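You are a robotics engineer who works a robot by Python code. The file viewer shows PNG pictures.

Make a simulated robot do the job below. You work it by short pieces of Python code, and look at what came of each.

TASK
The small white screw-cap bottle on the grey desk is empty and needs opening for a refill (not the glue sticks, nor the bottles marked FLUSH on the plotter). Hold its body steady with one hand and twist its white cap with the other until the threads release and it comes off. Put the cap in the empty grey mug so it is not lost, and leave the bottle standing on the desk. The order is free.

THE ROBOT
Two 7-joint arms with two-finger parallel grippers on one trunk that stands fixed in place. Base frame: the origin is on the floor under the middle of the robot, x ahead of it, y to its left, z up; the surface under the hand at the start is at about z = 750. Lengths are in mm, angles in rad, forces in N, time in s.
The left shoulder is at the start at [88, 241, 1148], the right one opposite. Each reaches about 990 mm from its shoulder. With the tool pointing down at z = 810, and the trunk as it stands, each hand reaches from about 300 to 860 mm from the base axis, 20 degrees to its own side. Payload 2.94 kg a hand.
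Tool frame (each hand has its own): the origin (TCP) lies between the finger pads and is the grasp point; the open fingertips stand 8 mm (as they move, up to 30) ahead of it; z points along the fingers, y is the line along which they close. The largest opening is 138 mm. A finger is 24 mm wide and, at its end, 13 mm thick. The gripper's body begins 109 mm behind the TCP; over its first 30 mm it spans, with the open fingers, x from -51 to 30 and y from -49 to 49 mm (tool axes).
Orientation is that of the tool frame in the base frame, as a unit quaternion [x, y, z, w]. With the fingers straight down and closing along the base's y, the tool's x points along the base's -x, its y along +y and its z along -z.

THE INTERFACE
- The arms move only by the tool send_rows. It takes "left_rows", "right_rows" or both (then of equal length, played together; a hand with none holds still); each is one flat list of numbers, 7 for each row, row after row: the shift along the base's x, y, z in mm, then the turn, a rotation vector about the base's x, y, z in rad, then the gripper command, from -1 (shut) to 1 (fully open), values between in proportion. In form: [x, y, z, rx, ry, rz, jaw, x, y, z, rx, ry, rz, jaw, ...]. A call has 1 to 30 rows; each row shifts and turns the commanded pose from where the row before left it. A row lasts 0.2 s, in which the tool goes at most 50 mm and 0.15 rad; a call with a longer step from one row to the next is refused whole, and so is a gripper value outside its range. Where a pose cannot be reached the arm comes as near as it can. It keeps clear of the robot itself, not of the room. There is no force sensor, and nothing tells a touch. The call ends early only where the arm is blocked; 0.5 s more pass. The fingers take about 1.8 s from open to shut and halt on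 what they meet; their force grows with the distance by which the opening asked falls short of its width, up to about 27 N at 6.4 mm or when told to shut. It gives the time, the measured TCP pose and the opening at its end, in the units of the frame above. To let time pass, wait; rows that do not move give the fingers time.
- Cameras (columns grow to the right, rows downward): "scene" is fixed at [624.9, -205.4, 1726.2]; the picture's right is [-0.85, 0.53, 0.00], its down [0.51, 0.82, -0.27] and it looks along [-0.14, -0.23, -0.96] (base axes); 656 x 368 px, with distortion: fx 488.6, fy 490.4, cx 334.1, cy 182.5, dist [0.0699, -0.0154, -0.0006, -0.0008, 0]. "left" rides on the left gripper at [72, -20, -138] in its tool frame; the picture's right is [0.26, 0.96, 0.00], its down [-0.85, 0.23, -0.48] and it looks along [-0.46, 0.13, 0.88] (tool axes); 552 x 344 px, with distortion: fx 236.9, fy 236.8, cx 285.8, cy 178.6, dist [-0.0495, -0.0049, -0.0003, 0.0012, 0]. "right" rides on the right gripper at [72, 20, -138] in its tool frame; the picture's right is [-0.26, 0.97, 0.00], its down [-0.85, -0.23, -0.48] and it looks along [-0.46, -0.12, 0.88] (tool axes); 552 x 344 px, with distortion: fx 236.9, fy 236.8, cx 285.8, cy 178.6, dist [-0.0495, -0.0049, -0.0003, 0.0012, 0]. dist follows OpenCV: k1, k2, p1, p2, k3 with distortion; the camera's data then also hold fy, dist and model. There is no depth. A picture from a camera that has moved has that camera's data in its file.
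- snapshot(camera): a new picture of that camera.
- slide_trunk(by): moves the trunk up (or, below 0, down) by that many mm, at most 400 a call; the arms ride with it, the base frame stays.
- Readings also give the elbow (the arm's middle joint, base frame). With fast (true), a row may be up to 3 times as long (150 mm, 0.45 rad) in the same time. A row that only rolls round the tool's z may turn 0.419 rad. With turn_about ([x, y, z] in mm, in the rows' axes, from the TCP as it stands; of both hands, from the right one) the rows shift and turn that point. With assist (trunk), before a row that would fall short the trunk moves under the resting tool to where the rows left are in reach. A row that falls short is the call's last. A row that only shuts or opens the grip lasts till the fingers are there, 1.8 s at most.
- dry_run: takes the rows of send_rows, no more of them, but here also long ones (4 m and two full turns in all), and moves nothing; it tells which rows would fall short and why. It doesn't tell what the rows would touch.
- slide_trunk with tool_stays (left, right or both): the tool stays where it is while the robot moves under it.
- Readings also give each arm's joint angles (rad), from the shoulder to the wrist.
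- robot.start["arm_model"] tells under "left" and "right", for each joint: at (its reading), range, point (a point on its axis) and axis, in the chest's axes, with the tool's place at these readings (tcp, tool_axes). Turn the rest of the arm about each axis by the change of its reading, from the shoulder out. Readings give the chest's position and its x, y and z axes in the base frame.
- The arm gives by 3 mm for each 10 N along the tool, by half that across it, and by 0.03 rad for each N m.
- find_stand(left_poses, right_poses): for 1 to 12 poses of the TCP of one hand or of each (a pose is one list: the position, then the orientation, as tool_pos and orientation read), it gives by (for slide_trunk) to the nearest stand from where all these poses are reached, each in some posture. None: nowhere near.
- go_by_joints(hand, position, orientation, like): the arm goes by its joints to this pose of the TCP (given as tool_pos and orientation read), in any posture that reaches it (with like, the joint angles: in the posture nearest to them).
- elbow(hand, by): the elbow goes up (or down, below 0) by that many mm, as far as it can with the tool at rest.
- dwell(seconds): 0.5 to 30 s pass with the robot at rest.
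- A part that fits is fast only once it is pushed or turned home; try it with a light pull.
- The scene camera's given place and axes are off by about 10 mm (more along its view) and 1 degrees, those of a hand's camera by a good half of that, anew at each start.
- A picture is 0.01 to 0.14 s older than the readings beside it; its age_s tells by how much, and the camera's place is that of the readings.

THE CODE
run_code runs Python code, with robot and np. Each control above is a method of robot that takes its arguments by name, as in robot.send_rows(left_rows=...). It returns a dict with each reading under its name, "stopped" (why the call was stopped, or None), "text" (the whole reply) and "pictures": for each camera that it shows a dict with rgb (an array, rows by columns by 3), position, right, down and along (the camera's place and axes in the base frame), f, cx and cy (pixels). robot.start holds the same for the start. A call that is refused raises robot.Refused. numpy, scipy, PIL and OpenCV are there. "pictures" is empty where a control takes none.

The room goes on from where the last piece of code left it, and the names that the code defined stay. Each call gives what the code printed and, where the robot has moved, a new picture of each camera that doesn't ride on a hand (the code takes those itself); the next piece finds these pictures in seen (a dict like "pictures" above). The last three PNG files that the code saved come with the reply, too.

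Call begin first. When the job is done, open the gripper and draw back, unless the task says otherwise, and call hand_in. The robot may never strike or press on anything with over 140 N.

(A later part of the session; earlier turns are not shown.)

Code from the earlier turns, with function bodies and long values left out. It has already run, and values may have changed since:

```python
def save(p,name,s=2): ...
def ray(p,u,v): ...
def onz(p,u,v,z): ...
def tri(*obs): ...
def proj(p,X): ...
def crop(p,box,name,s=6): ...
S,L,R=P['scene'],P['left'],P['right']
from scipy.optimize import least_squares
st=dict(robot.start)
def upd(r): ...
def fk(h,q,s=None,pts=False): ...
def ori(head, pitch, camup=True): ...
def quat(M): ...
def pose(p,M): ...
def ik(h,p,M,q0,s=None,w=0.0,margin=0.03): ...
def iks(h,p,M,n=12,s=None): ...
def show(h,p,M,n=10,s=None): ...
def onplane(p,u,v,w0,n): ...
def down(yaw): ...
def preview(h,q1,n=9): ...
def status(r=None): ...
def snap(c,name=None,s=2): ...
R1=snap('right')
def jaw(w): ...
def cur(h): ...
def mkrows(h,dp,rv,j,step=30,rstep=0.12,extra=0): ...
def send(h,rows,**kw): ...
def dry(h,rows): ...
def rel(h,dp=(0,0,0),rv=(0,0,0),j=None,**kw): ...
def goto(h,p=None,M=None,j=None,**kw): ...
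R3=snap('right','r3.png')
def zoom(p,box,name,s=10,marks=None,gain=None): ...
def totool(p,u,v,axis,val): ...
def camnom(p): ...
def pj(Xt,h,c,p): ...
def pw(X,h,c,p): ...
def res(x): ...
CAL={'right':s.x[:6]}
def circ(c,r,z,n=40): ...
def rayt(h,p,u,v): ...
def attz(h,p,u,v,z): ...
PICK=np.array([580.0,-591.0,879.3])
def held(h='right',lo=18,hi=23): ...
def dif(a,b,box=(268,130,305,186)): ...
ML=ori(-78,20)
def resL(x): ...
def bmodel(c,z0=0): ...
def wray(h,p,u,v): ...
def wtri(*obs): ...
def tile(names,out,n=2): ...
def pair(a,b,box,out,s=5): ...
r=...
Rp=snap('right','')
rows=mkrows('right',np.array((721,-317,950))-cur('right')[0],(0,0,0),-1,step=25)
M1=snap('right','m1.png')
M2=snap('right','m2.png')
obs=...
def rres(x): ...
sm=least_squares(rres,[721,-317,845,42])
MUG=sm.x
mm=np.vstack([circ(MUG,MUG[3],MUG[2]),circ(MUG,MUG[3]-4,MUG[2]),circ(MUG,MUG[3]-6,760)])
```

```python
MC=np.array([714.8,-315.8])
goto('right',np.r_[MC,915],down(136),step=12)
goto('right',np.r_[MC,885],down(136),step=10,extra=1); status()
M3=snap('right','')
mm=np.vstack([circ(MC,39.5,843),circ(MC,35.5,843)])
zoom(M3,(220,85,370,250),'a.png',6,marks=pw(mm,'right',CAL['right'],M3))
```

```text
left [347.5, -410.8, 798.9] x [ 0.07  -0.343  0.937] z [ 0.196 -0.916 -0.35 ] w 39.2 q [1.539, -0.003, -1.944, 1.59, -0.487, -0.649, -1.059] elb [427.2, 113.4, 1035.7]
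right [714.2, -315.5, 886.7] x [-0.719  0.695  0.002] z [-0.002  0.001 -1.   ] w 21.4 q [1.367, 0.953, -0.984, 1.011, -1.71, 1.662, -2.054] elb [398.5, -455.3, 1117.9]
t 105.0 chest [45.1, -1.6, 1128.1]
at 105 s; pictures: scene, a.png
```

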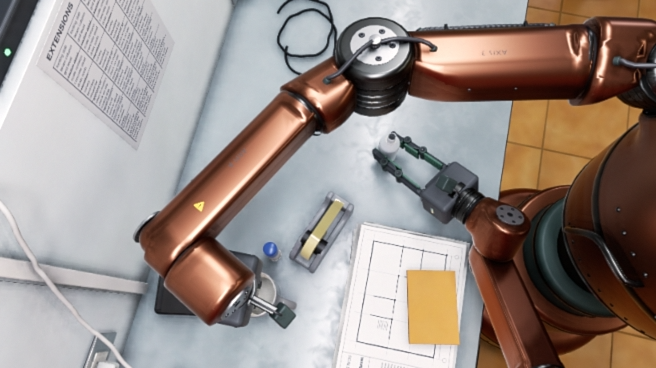

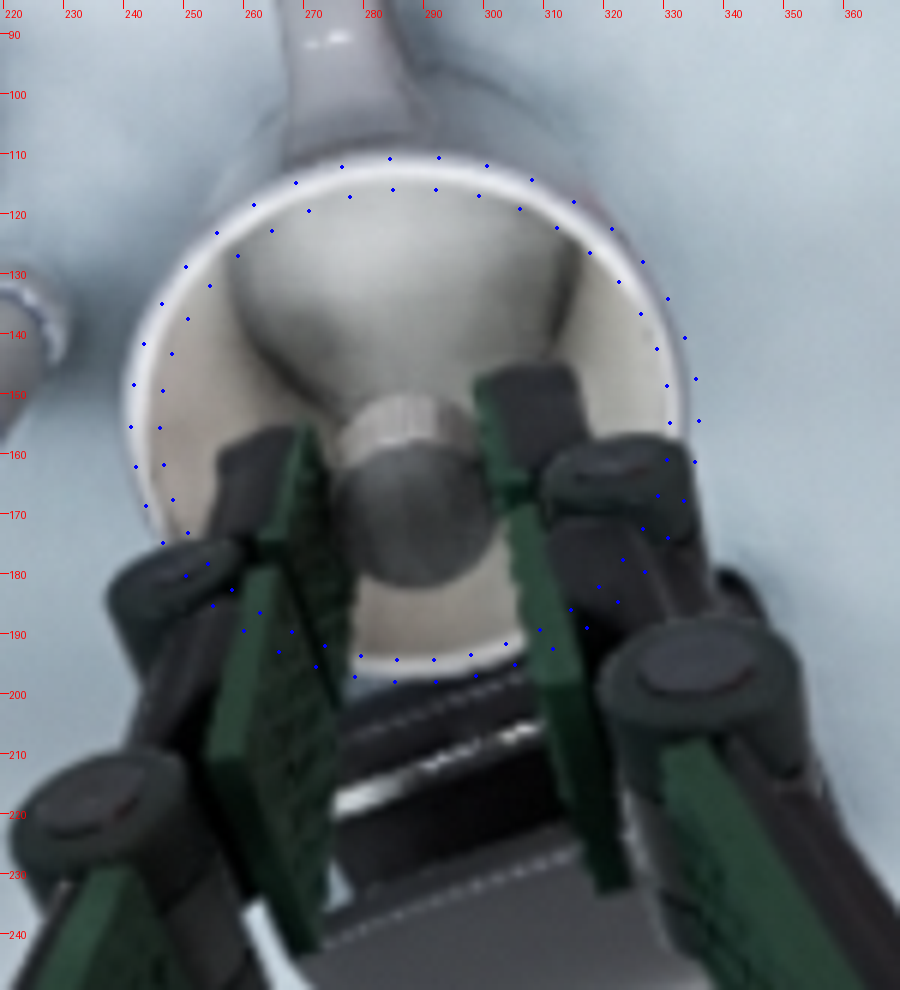

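```python
d=cur('right')[1]@np.array([0.9,-1.0,0]); d[2]=-15
rel('right',d,step=8)
rel('right',(0,0,842-cur('right')[0][2]),step=6,extra=1); status()
M4=snap('right','')
rel('right',j=jaw(27),extra=3); print(st['right_grip_width'])
M5=snap('right','')
rel('right',(0,0,60),step=10); status()
M6=snap('right','')
pair(M4,M5,(210,85,370,250),'a.png',4)
zoom(M6,(220,85,370,250),'b.png',6)
```

```text
left [347.4, -410.9, 798.9] x [ 0.07  -0.343  0.937] z [ 0.196 -0.916 -0.35 ] w 39.2 q [1.539, -0.003, -1.944, 1.59, -0.487, -0.649, -1.059] elb [427.2, 113.4, 1035.7]
right [712.6, -315.2, 841.7] x [-0.719  0.695  0.002] z [-0.002  0.001 -1.   ] w 21.4 q [1.311, 0.935, -0.998, 1.014, -1.724, 1.595, -2.054] elb [395.7, -455.8, 1099.0]
t 107.1 chest [45.1, -1.6, 1128.1]
26.9
left [347.5, -410.7, 798.9] x [ 0.07  -0.343  0.937] z [ 0.196 -0.916 -0.35 ] w 39.2 q [1.539, -0.003, -1.944, 1.59, -0.487, -0.649, -1.059] elb [425.3, 114.2, 1034.3]
right [713.8, -317.1, 904.5] x [-0.719  0.695  0.001] z [-0.003 -0.001 -1.   ] w 26.9 q [1.389, 0.965, -0.986, 1.014, -1.696, 1.684, -2.054] elb [397.8, -454.2, 1126.6]
t 109.9 chest [45.1, -1.4, 1128.1]
at 110 s; pictures: scene, a.png, b.png
```

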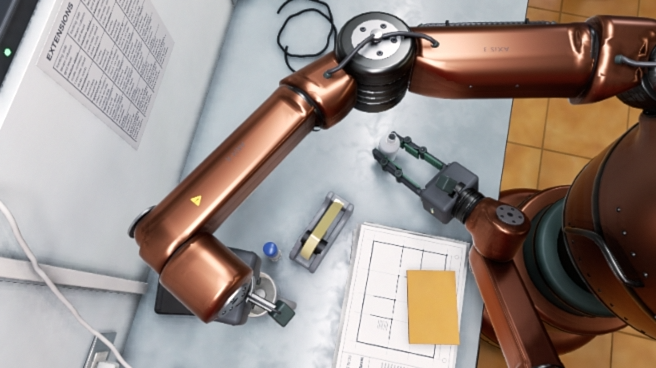

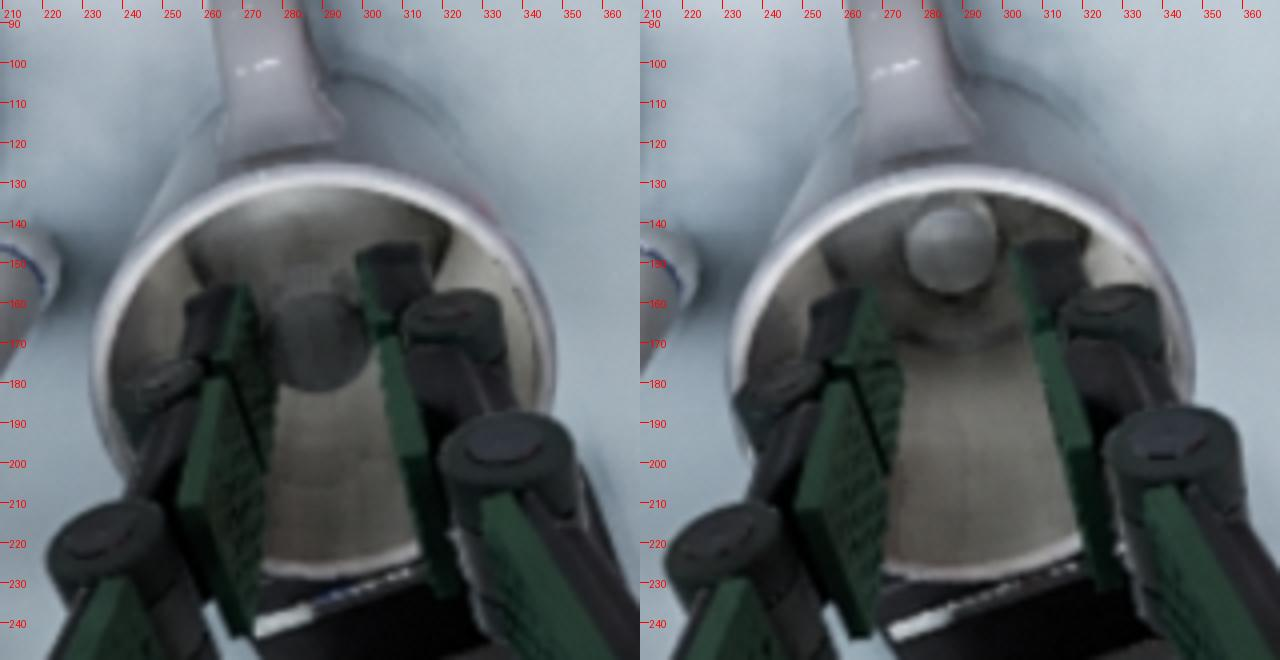

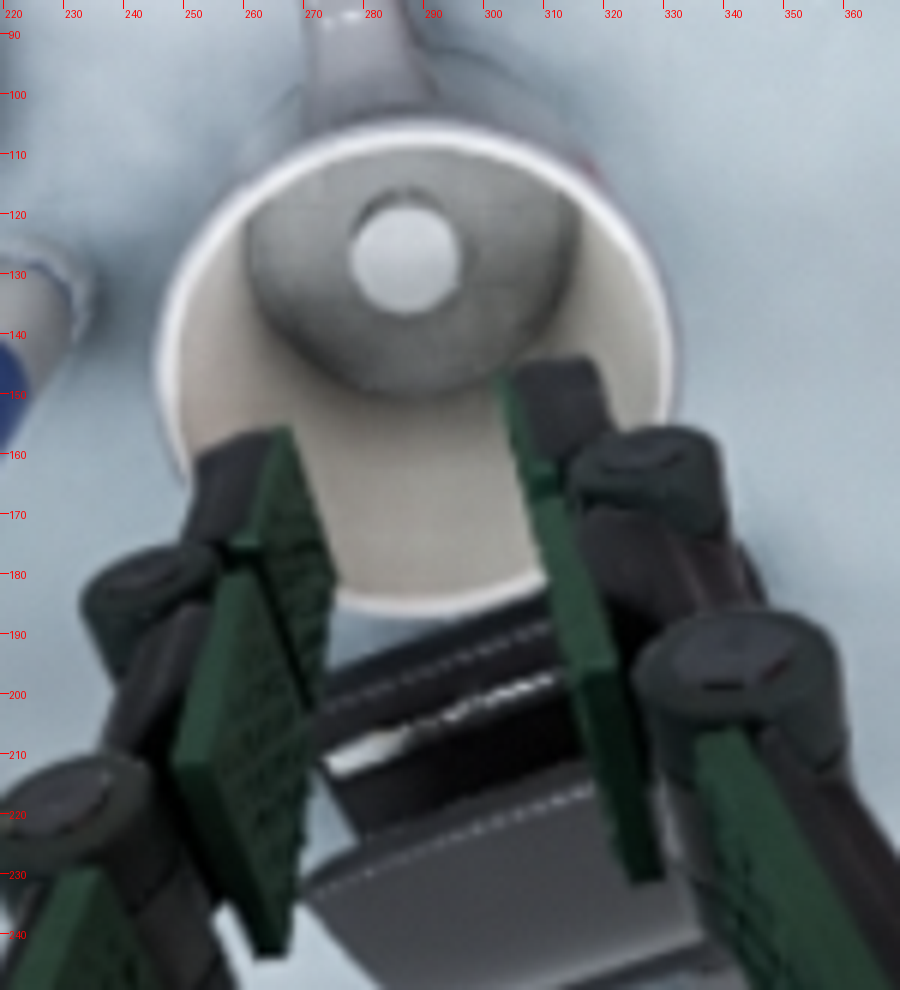

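```python
rel('right',(0,0,50),step=15)
rel('left',j=jaw(45)); rel('left',j=jaw(70))
Ld=snap('left','')
rel('left',-ML[:,2]*80,step=12)
rel('left',-ML[:,2]*50+np.array([15,0,70]),step=20)
goto('right',(520,-400,955),down(136),step=25,j=jaw(62))
goto('right',(351,-424.5,930),down(136),step=25,extra=1); status()
Rq=snap('right',''); Le=snap('left','left.png')
zoom(Rq,(230,85,350,210),'b.png',7,marks=pw(bmodel((351,-424.5)),'right',CAL['right'],Rq))
for uv in [(334,128),(342.5,141.5),(351,87)]:
    for z in (755,815):
        o,d=wray('right',R3,*uv); X=o+d*(z-o[2])/d[2]; print(uv,z,(X-np.r_[PICK[:2],z])@down(136))
```

```text
left [338.1, -291.5, 914.0] x [ 0.071 -0.344  0.936] z [ 0.194 -0.916 -0.351] w 70.0 q [1.735, 0.339, -1.936, 2.133, -0.396, -0.799, -1.11] elb [463.1, 213.3, 1147.9]
right [349.5, -424.7, 929.0] x [-0.72   0.694 -0.001] z [-0.001 -0.002 -1.   ] w 61.7 q [0.84, 2.124, -0.906, 2.21, -1.236, 1.199, -1.977] elb [59.8, -577.8, 1299.6]
t 120.9 chest [44.7, -0.6, 1129.6]
(334, 128) 755 [-36.482  57.38   -0.   ]
(334, 128) 815 [-16.592  49.419  -0.   ]
(342.5, 141.5) 755 [-57.793  65.394  -0.   ]
(342.5, 141.5) 815 [-33.692  55.849  -0.   ]
(351, 87) 755 [ 8.8   86.128  0.   ]
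(351, 87) 815 [19.741 72.485  0.   ]
at 121 s; pictures: scene, left.png, b.png
```

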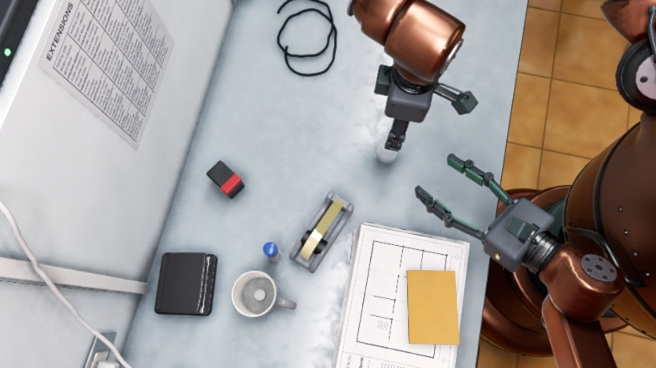

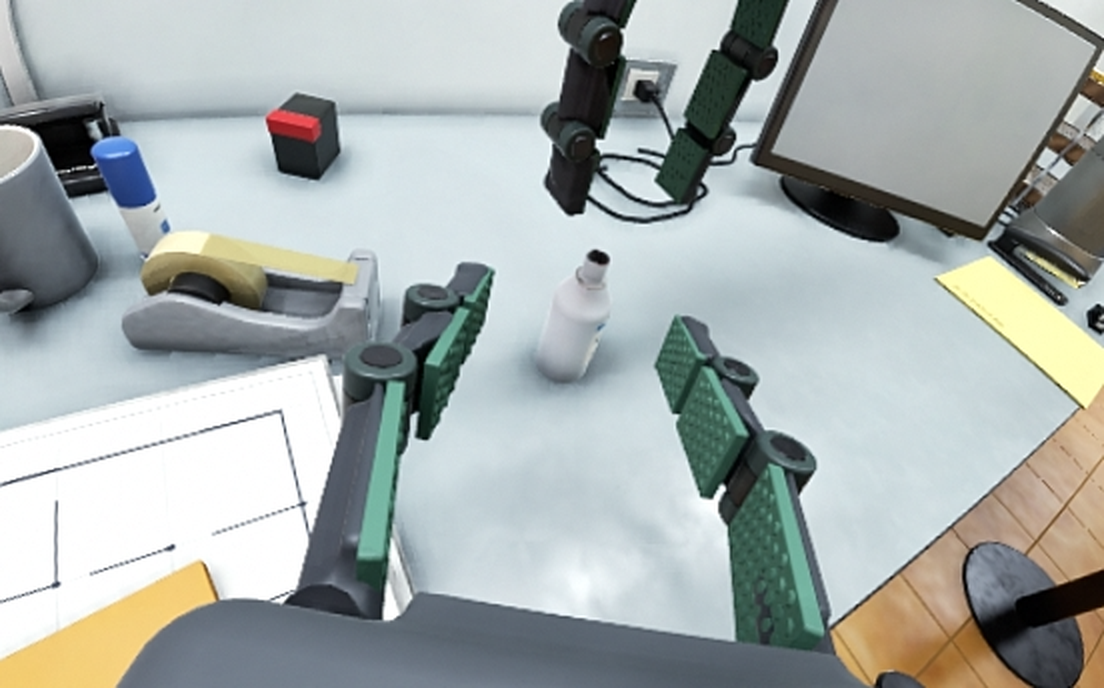

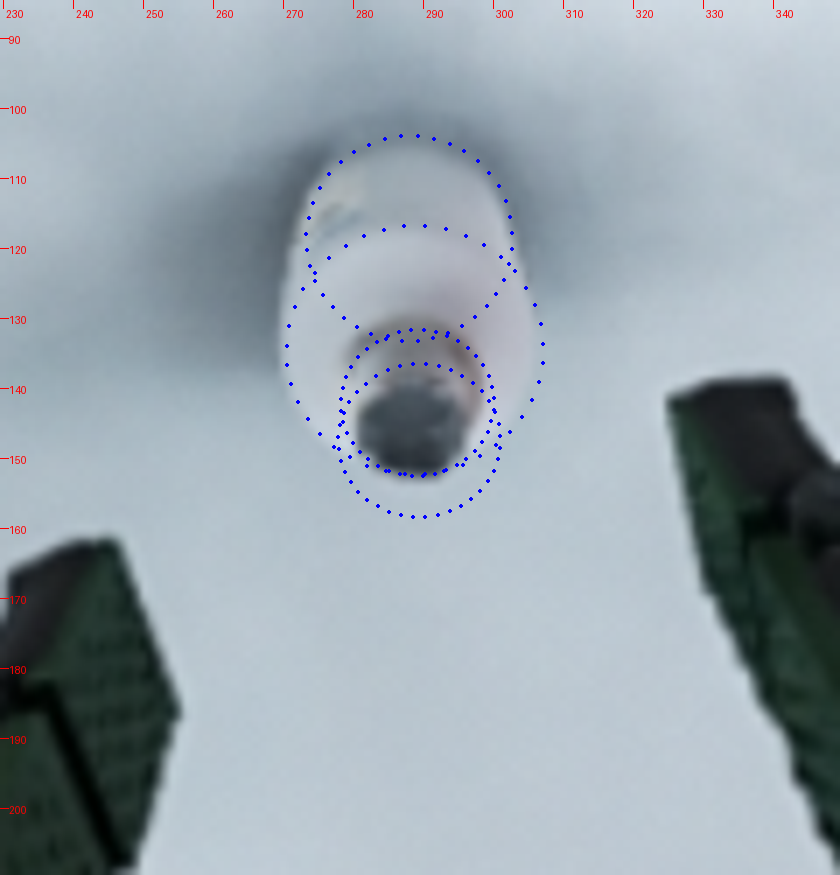

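```python
goto('right',(350.5,-425,870),down(136),step=12,extra=1)
goto('right',(350.5,-425,830),down(136),step=8,extra=1); status()
Rr=snap('right','')
r=rel('right',j=-1,extra=4); status(); ZP=cur('right')[0][2]
Rs=snap('right',''); Lf=snap('left','')
r=rel('right',(0,0,6),step=3,extra=1); print(r['right_grip_width'],r['right_tool_pos'])
Rt=snap('right',''); Lg=snap('left','')
pair(Rs,Rt,(220,100,360,240),'a.png',5)
pair(Lf,Lg,(245,100,335,210),'b.png',7)
```

```text
left [337.9, -291.6, 914.2] x [ 0.071 -0.344  0.936] z [ 0.198 -0.915 -0.351] w 70.0 q [1.737, 0.339, -1.936, 2.133, -0.394, -0.799, -1.11] elb [463.1, 213.3, 1147.9]
right [352.1, -425.5, 831.0] x [-0.72   0.694 -0.001] z [-0.001 -0.002 -1.   ] w 61.7 q [0.712, 1.955, -0.979, 2.19, -1.468, 1.061, -1.864] elb [102.6, -601.8, 1254.9]
t 124.1 chest [44.5, -0.7, 1129.6]
left [337.8, -291.5, 914.2] x [ 0.071 -0.344  0.936] z [ 0.198 -0.915 -0.351] w 70.0 q [1.735, 0.339, -1.936, 2.133, -0.396, -0.799, -1.11] elb [463.1, 213.3, 1147.9]
right [352.2, -425.5, 830.7] x [-0.719  0.695  0.   ] z [ 0.  0. -1.] w 39.8 q [0.71, 1.955, -0.981, 2.189, -1.466, 1.059, -1.868] elb [102.6, -601.8, 1254.9]
t 125.9 chest [44.4, -0.5, 1129.6]
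39.8 [352.4, -425.4, 836.5]
at 127 s; pictures: scene, a.png, b.png
```

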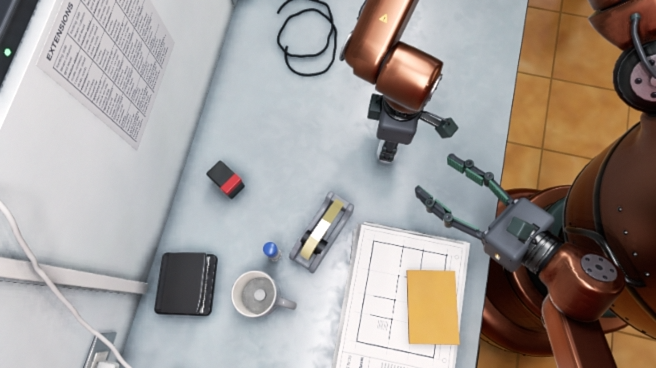

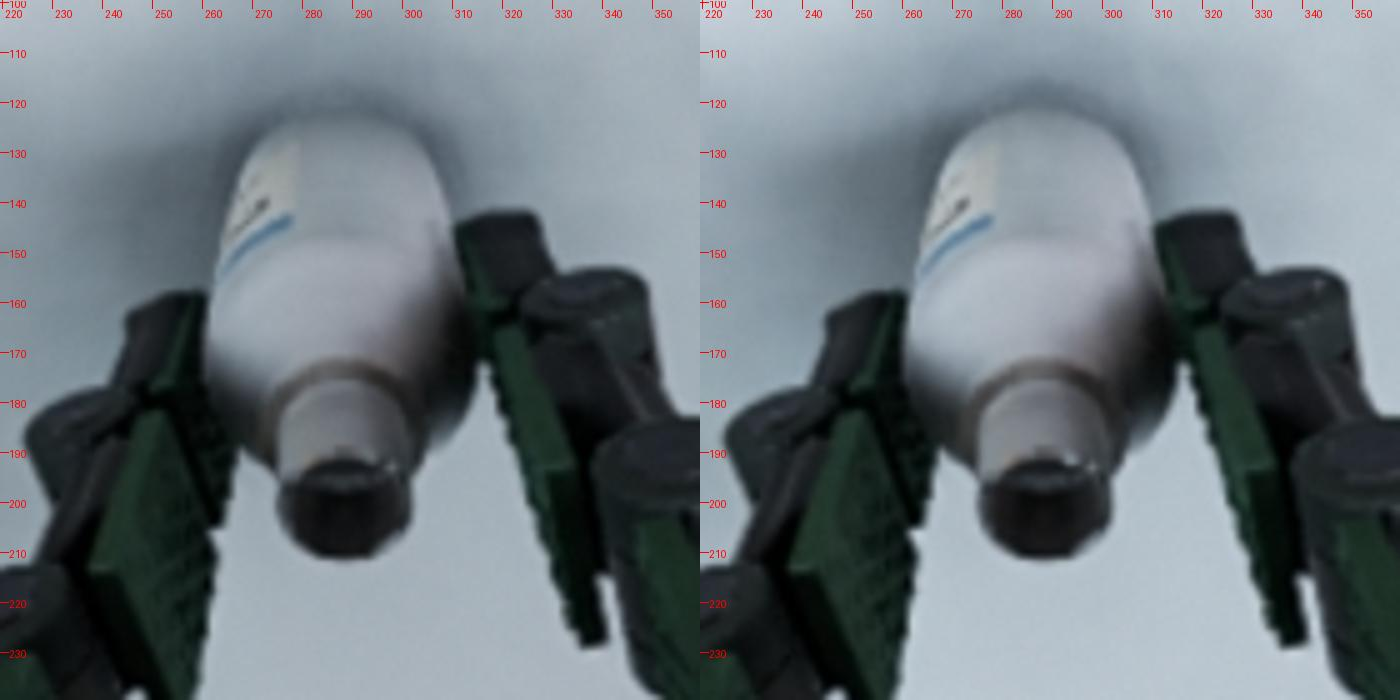

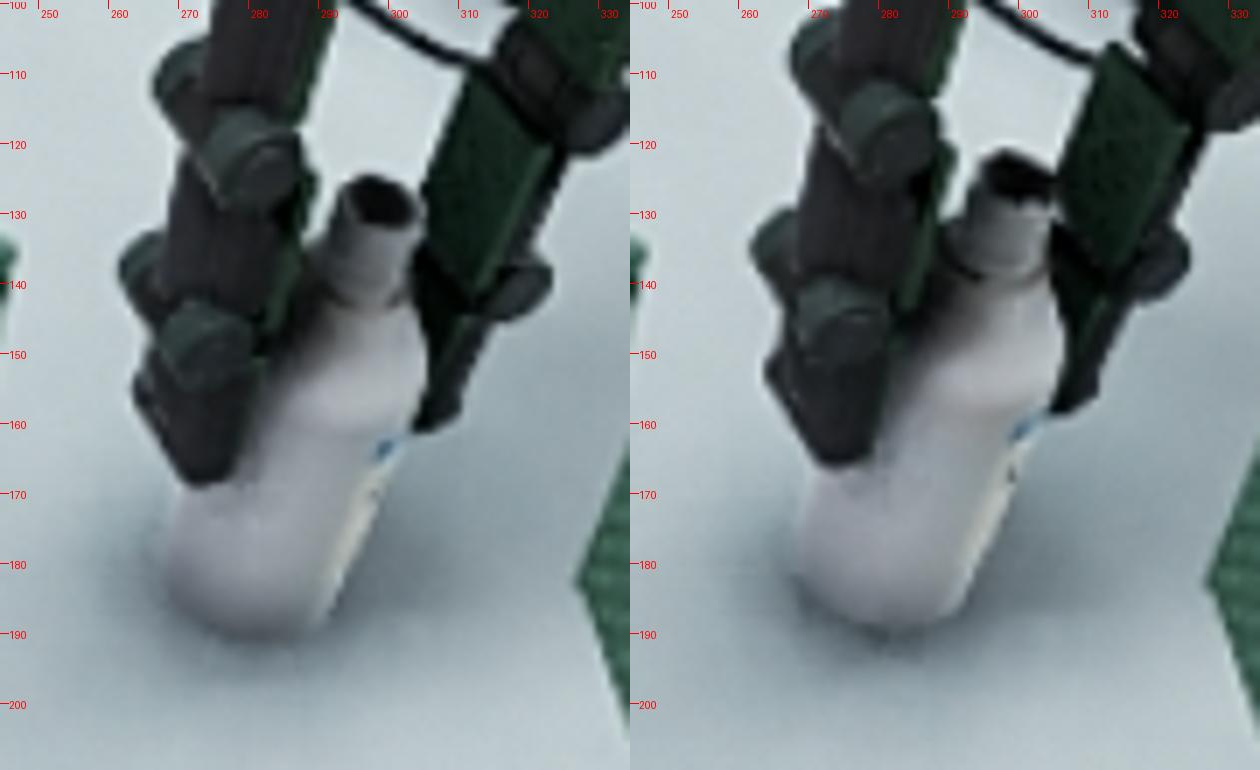

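```python
rel('right',(0,0,7),step=4)
ok=True
for p in [(420,-490,ZP+13),(500,-560,ZP+13),(574.5,-596.5,ZP+11)]:
    r=goto('right',p,down(136),step=12); print(r['right_grip_width'],r['right_tool_pos'])
    if not held('right',38,42): ok=False;break
if ok:
    rel('right',extra=1)
    rel('right',(0,0,ZP-0.3-cur('right')[0][2]),step=2,extra=1); status()
    Ru=snap('right','')
    rel('right',j=jaw(44)); rel('right',j=jaw(52),extra=1)
    Rv=snap('right','')
    pair(Ru,Rv,(220,100,400,240),'a.png',4)
    status()
```

```text
39.8 [420.5, -489.5, 841.5]
39.8 [498.0, -559.8, 843.7]
39.8 [577.1, -596.5, 841.1]
left [337.7, -293.5, 914.8] x [ 0.071 -0.344  0.936] z [ 0.194 -0.916 -0.351] w 70.0 q [1.723, 0.335, -1.941, 2.124, -0.407, -0.798, -1.108] elb [460.7, 210.9, 1151.6]
right [576.4, -596.0, 831.0] x [-0.72   0.694  0.004] z [-0.003  0.003 -1.   ] w 39.8 q [0.951, 1.459, -0.953, 1.122, -1.485, 1.426, -2.494] elb [232.7, -588.3, 1140.5]
t 136.0 chest [43.4, -0.8, 1134.1]
left [337.7, -293.5, 914.9] x [ 0.071 -0.344  0.936] z [ 0.194 -0.916 -0.351] w 70.0 q [1.723, 0.335, -1.941, 2.124, -0.407, -0.798, -1.108] elb [460.7, 210.9, 1151.6]
right [576.0, -595.3, 832.5] x [-0.713  0.701  0.006] z [-0.005  0.004 -1.   ] w 51.7 q [0.951, 1.459, -0.953, 1.124, -1.484, 1.426, -2.484] elb [232.0, -590.9, 1137.1]
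t 137.6 chest [43.2, -0.8, 1134.1]
at 138 s; pictures: scene, a.png
```

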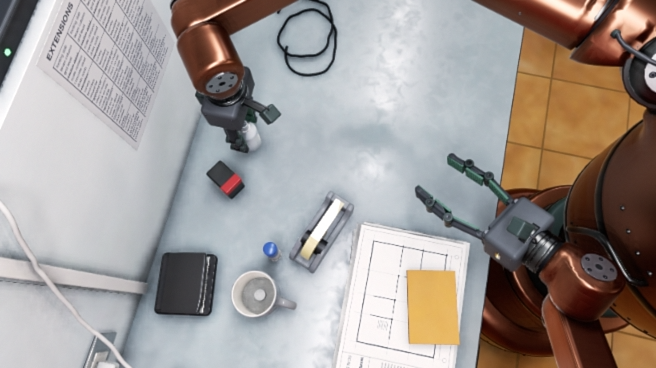

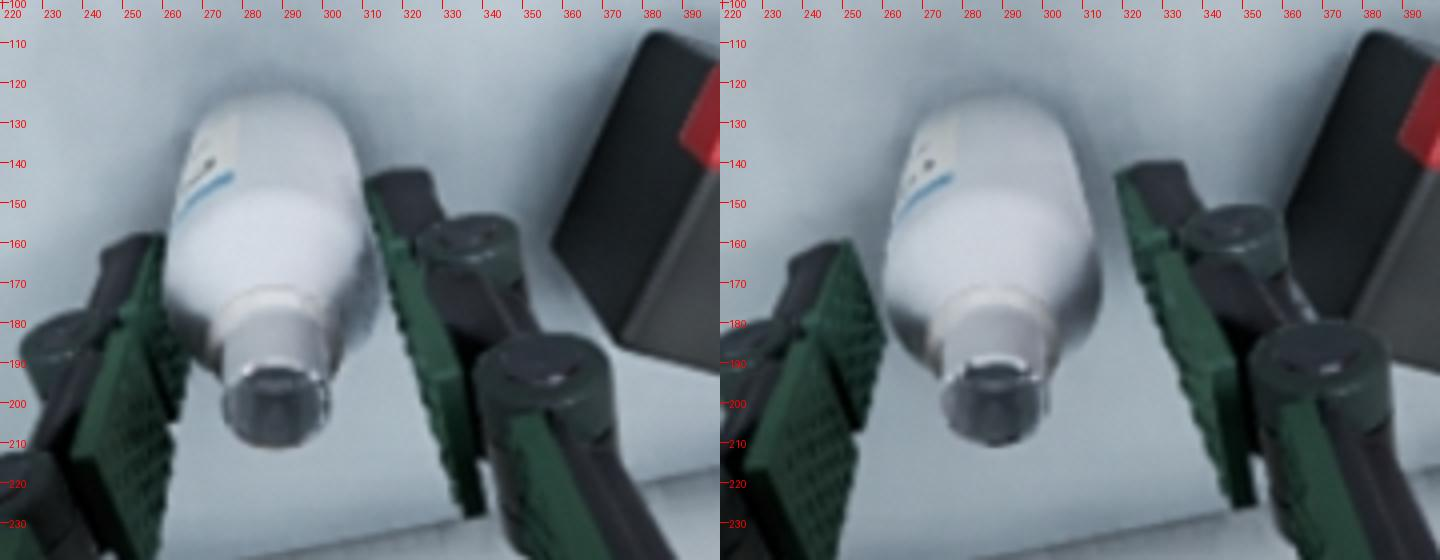

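```python
rel('right',(0,0,40),step=8)
rel('right',(0,0,70),step=20)
goto('right',(430,-500,1020),down(136),step=30,j=1)
rel('left',(30,30,50),j=1,step=20)
status()
Sf=snap('scene',''); Rz=snap('right','right.png')
pair(S,Sf,(140,100,370,330),'a.png',4)
```

```text
left [366.7, -260.0, 965.9] x [ 0.069 -0.344  0.936] z [ 0.197 -0.916 -0.351] w 137.8 q [1.798, 0.501, -1.901, 2.203, -0.375, -0.691, -1.1] elb [458.5, 260.7, 1195.2]
right [428.0, -499.4, 1019.6] x [-0.725  0.689  0.001] z [ 0.001  0.002 -1.   ] w 138.0 q [0.97, 1.984, -0.826, 1.801, -1.196, 1.536, -2.203] elb [96.5, -593.7, 1277.8]
t 143.6 chest [43.0, -0.3, 1134.1]
at 144 s; pictures: scene, right.png, a.png
```

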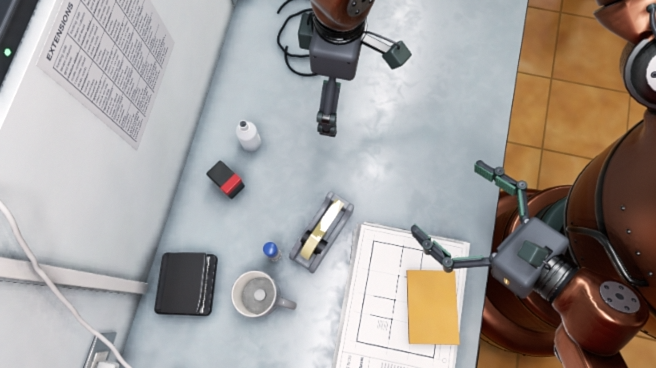

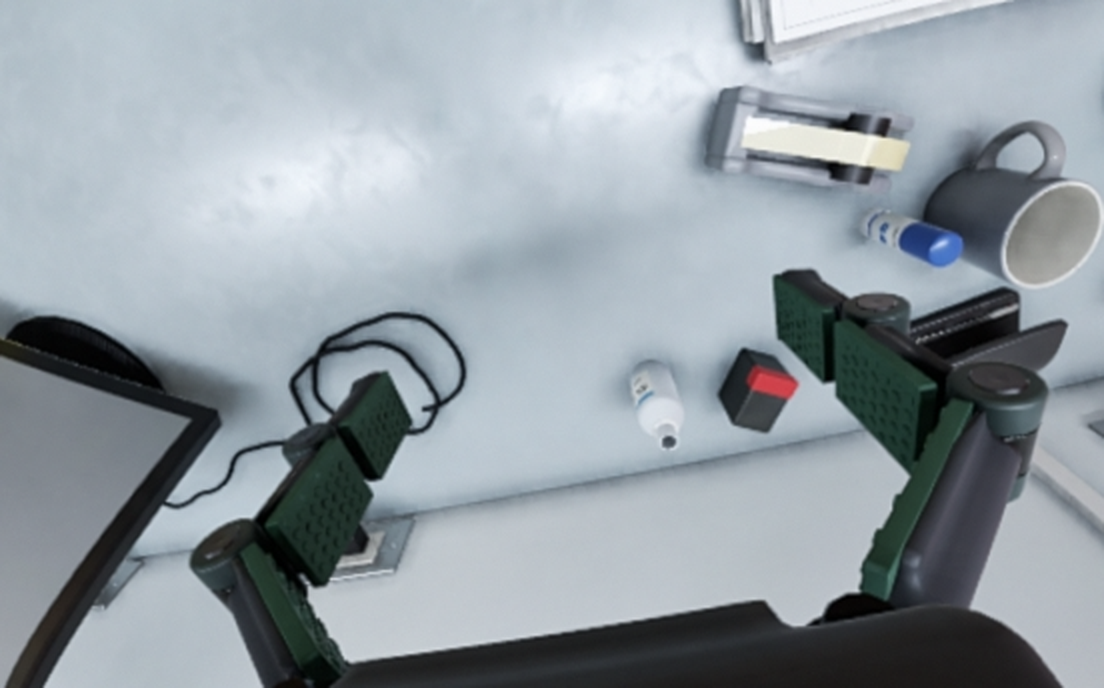

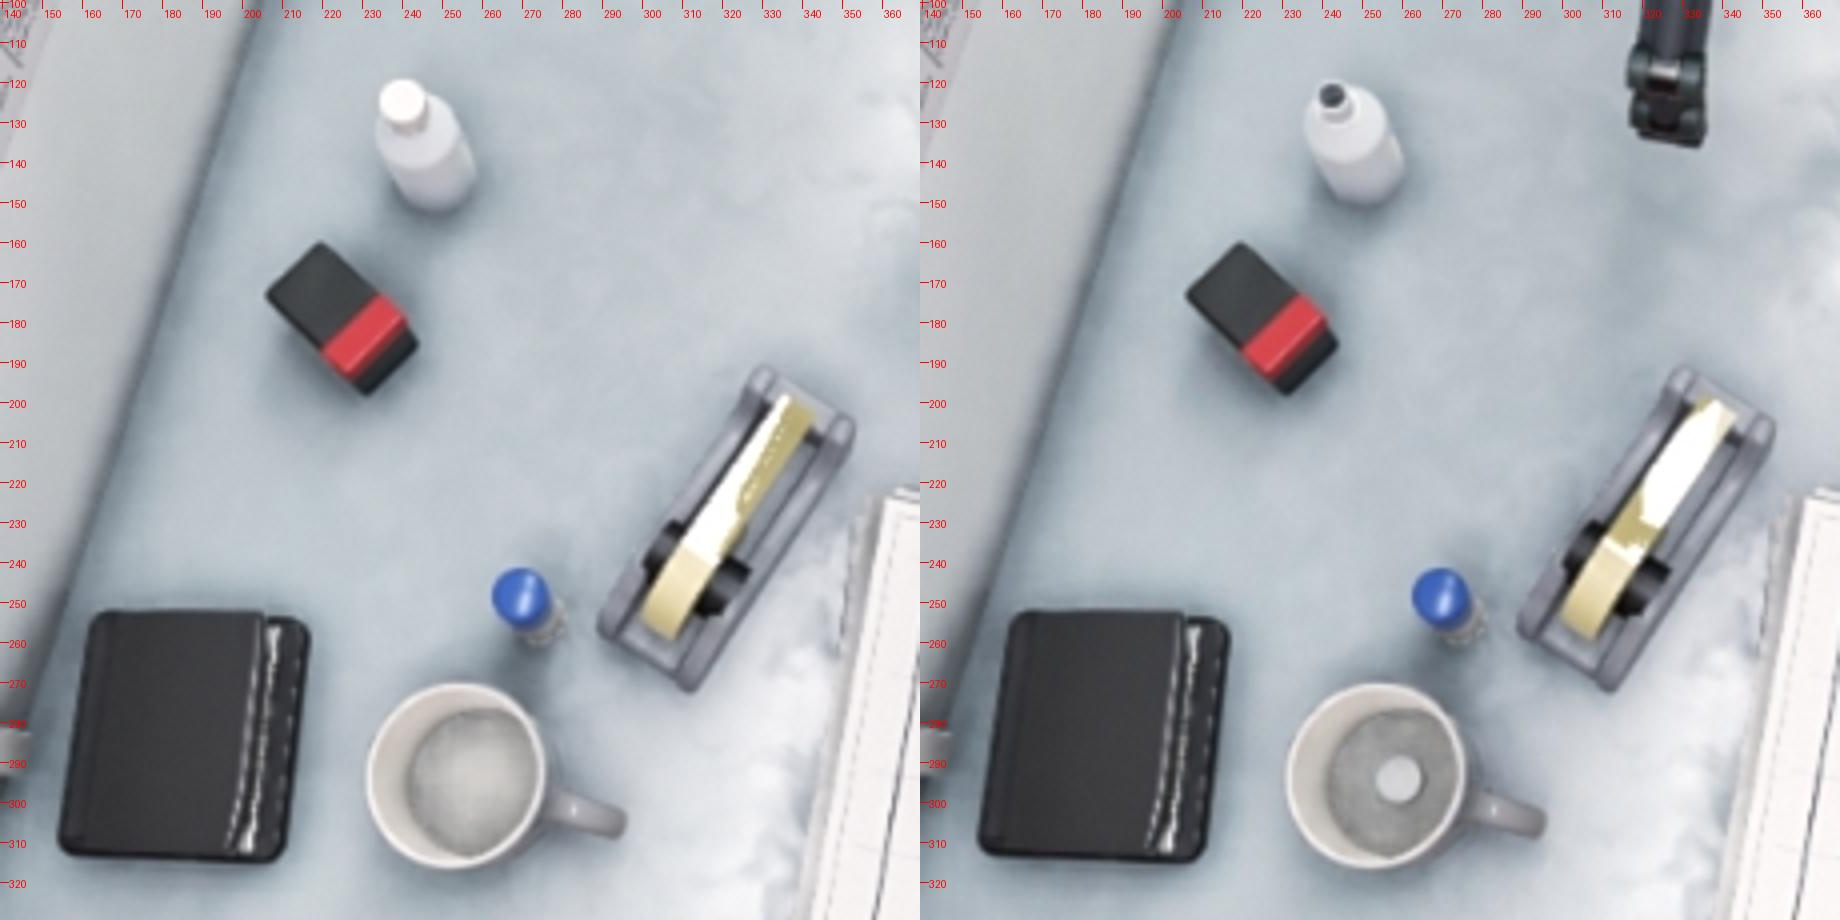

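Request:
hand_in()

```text
Handed in.
```

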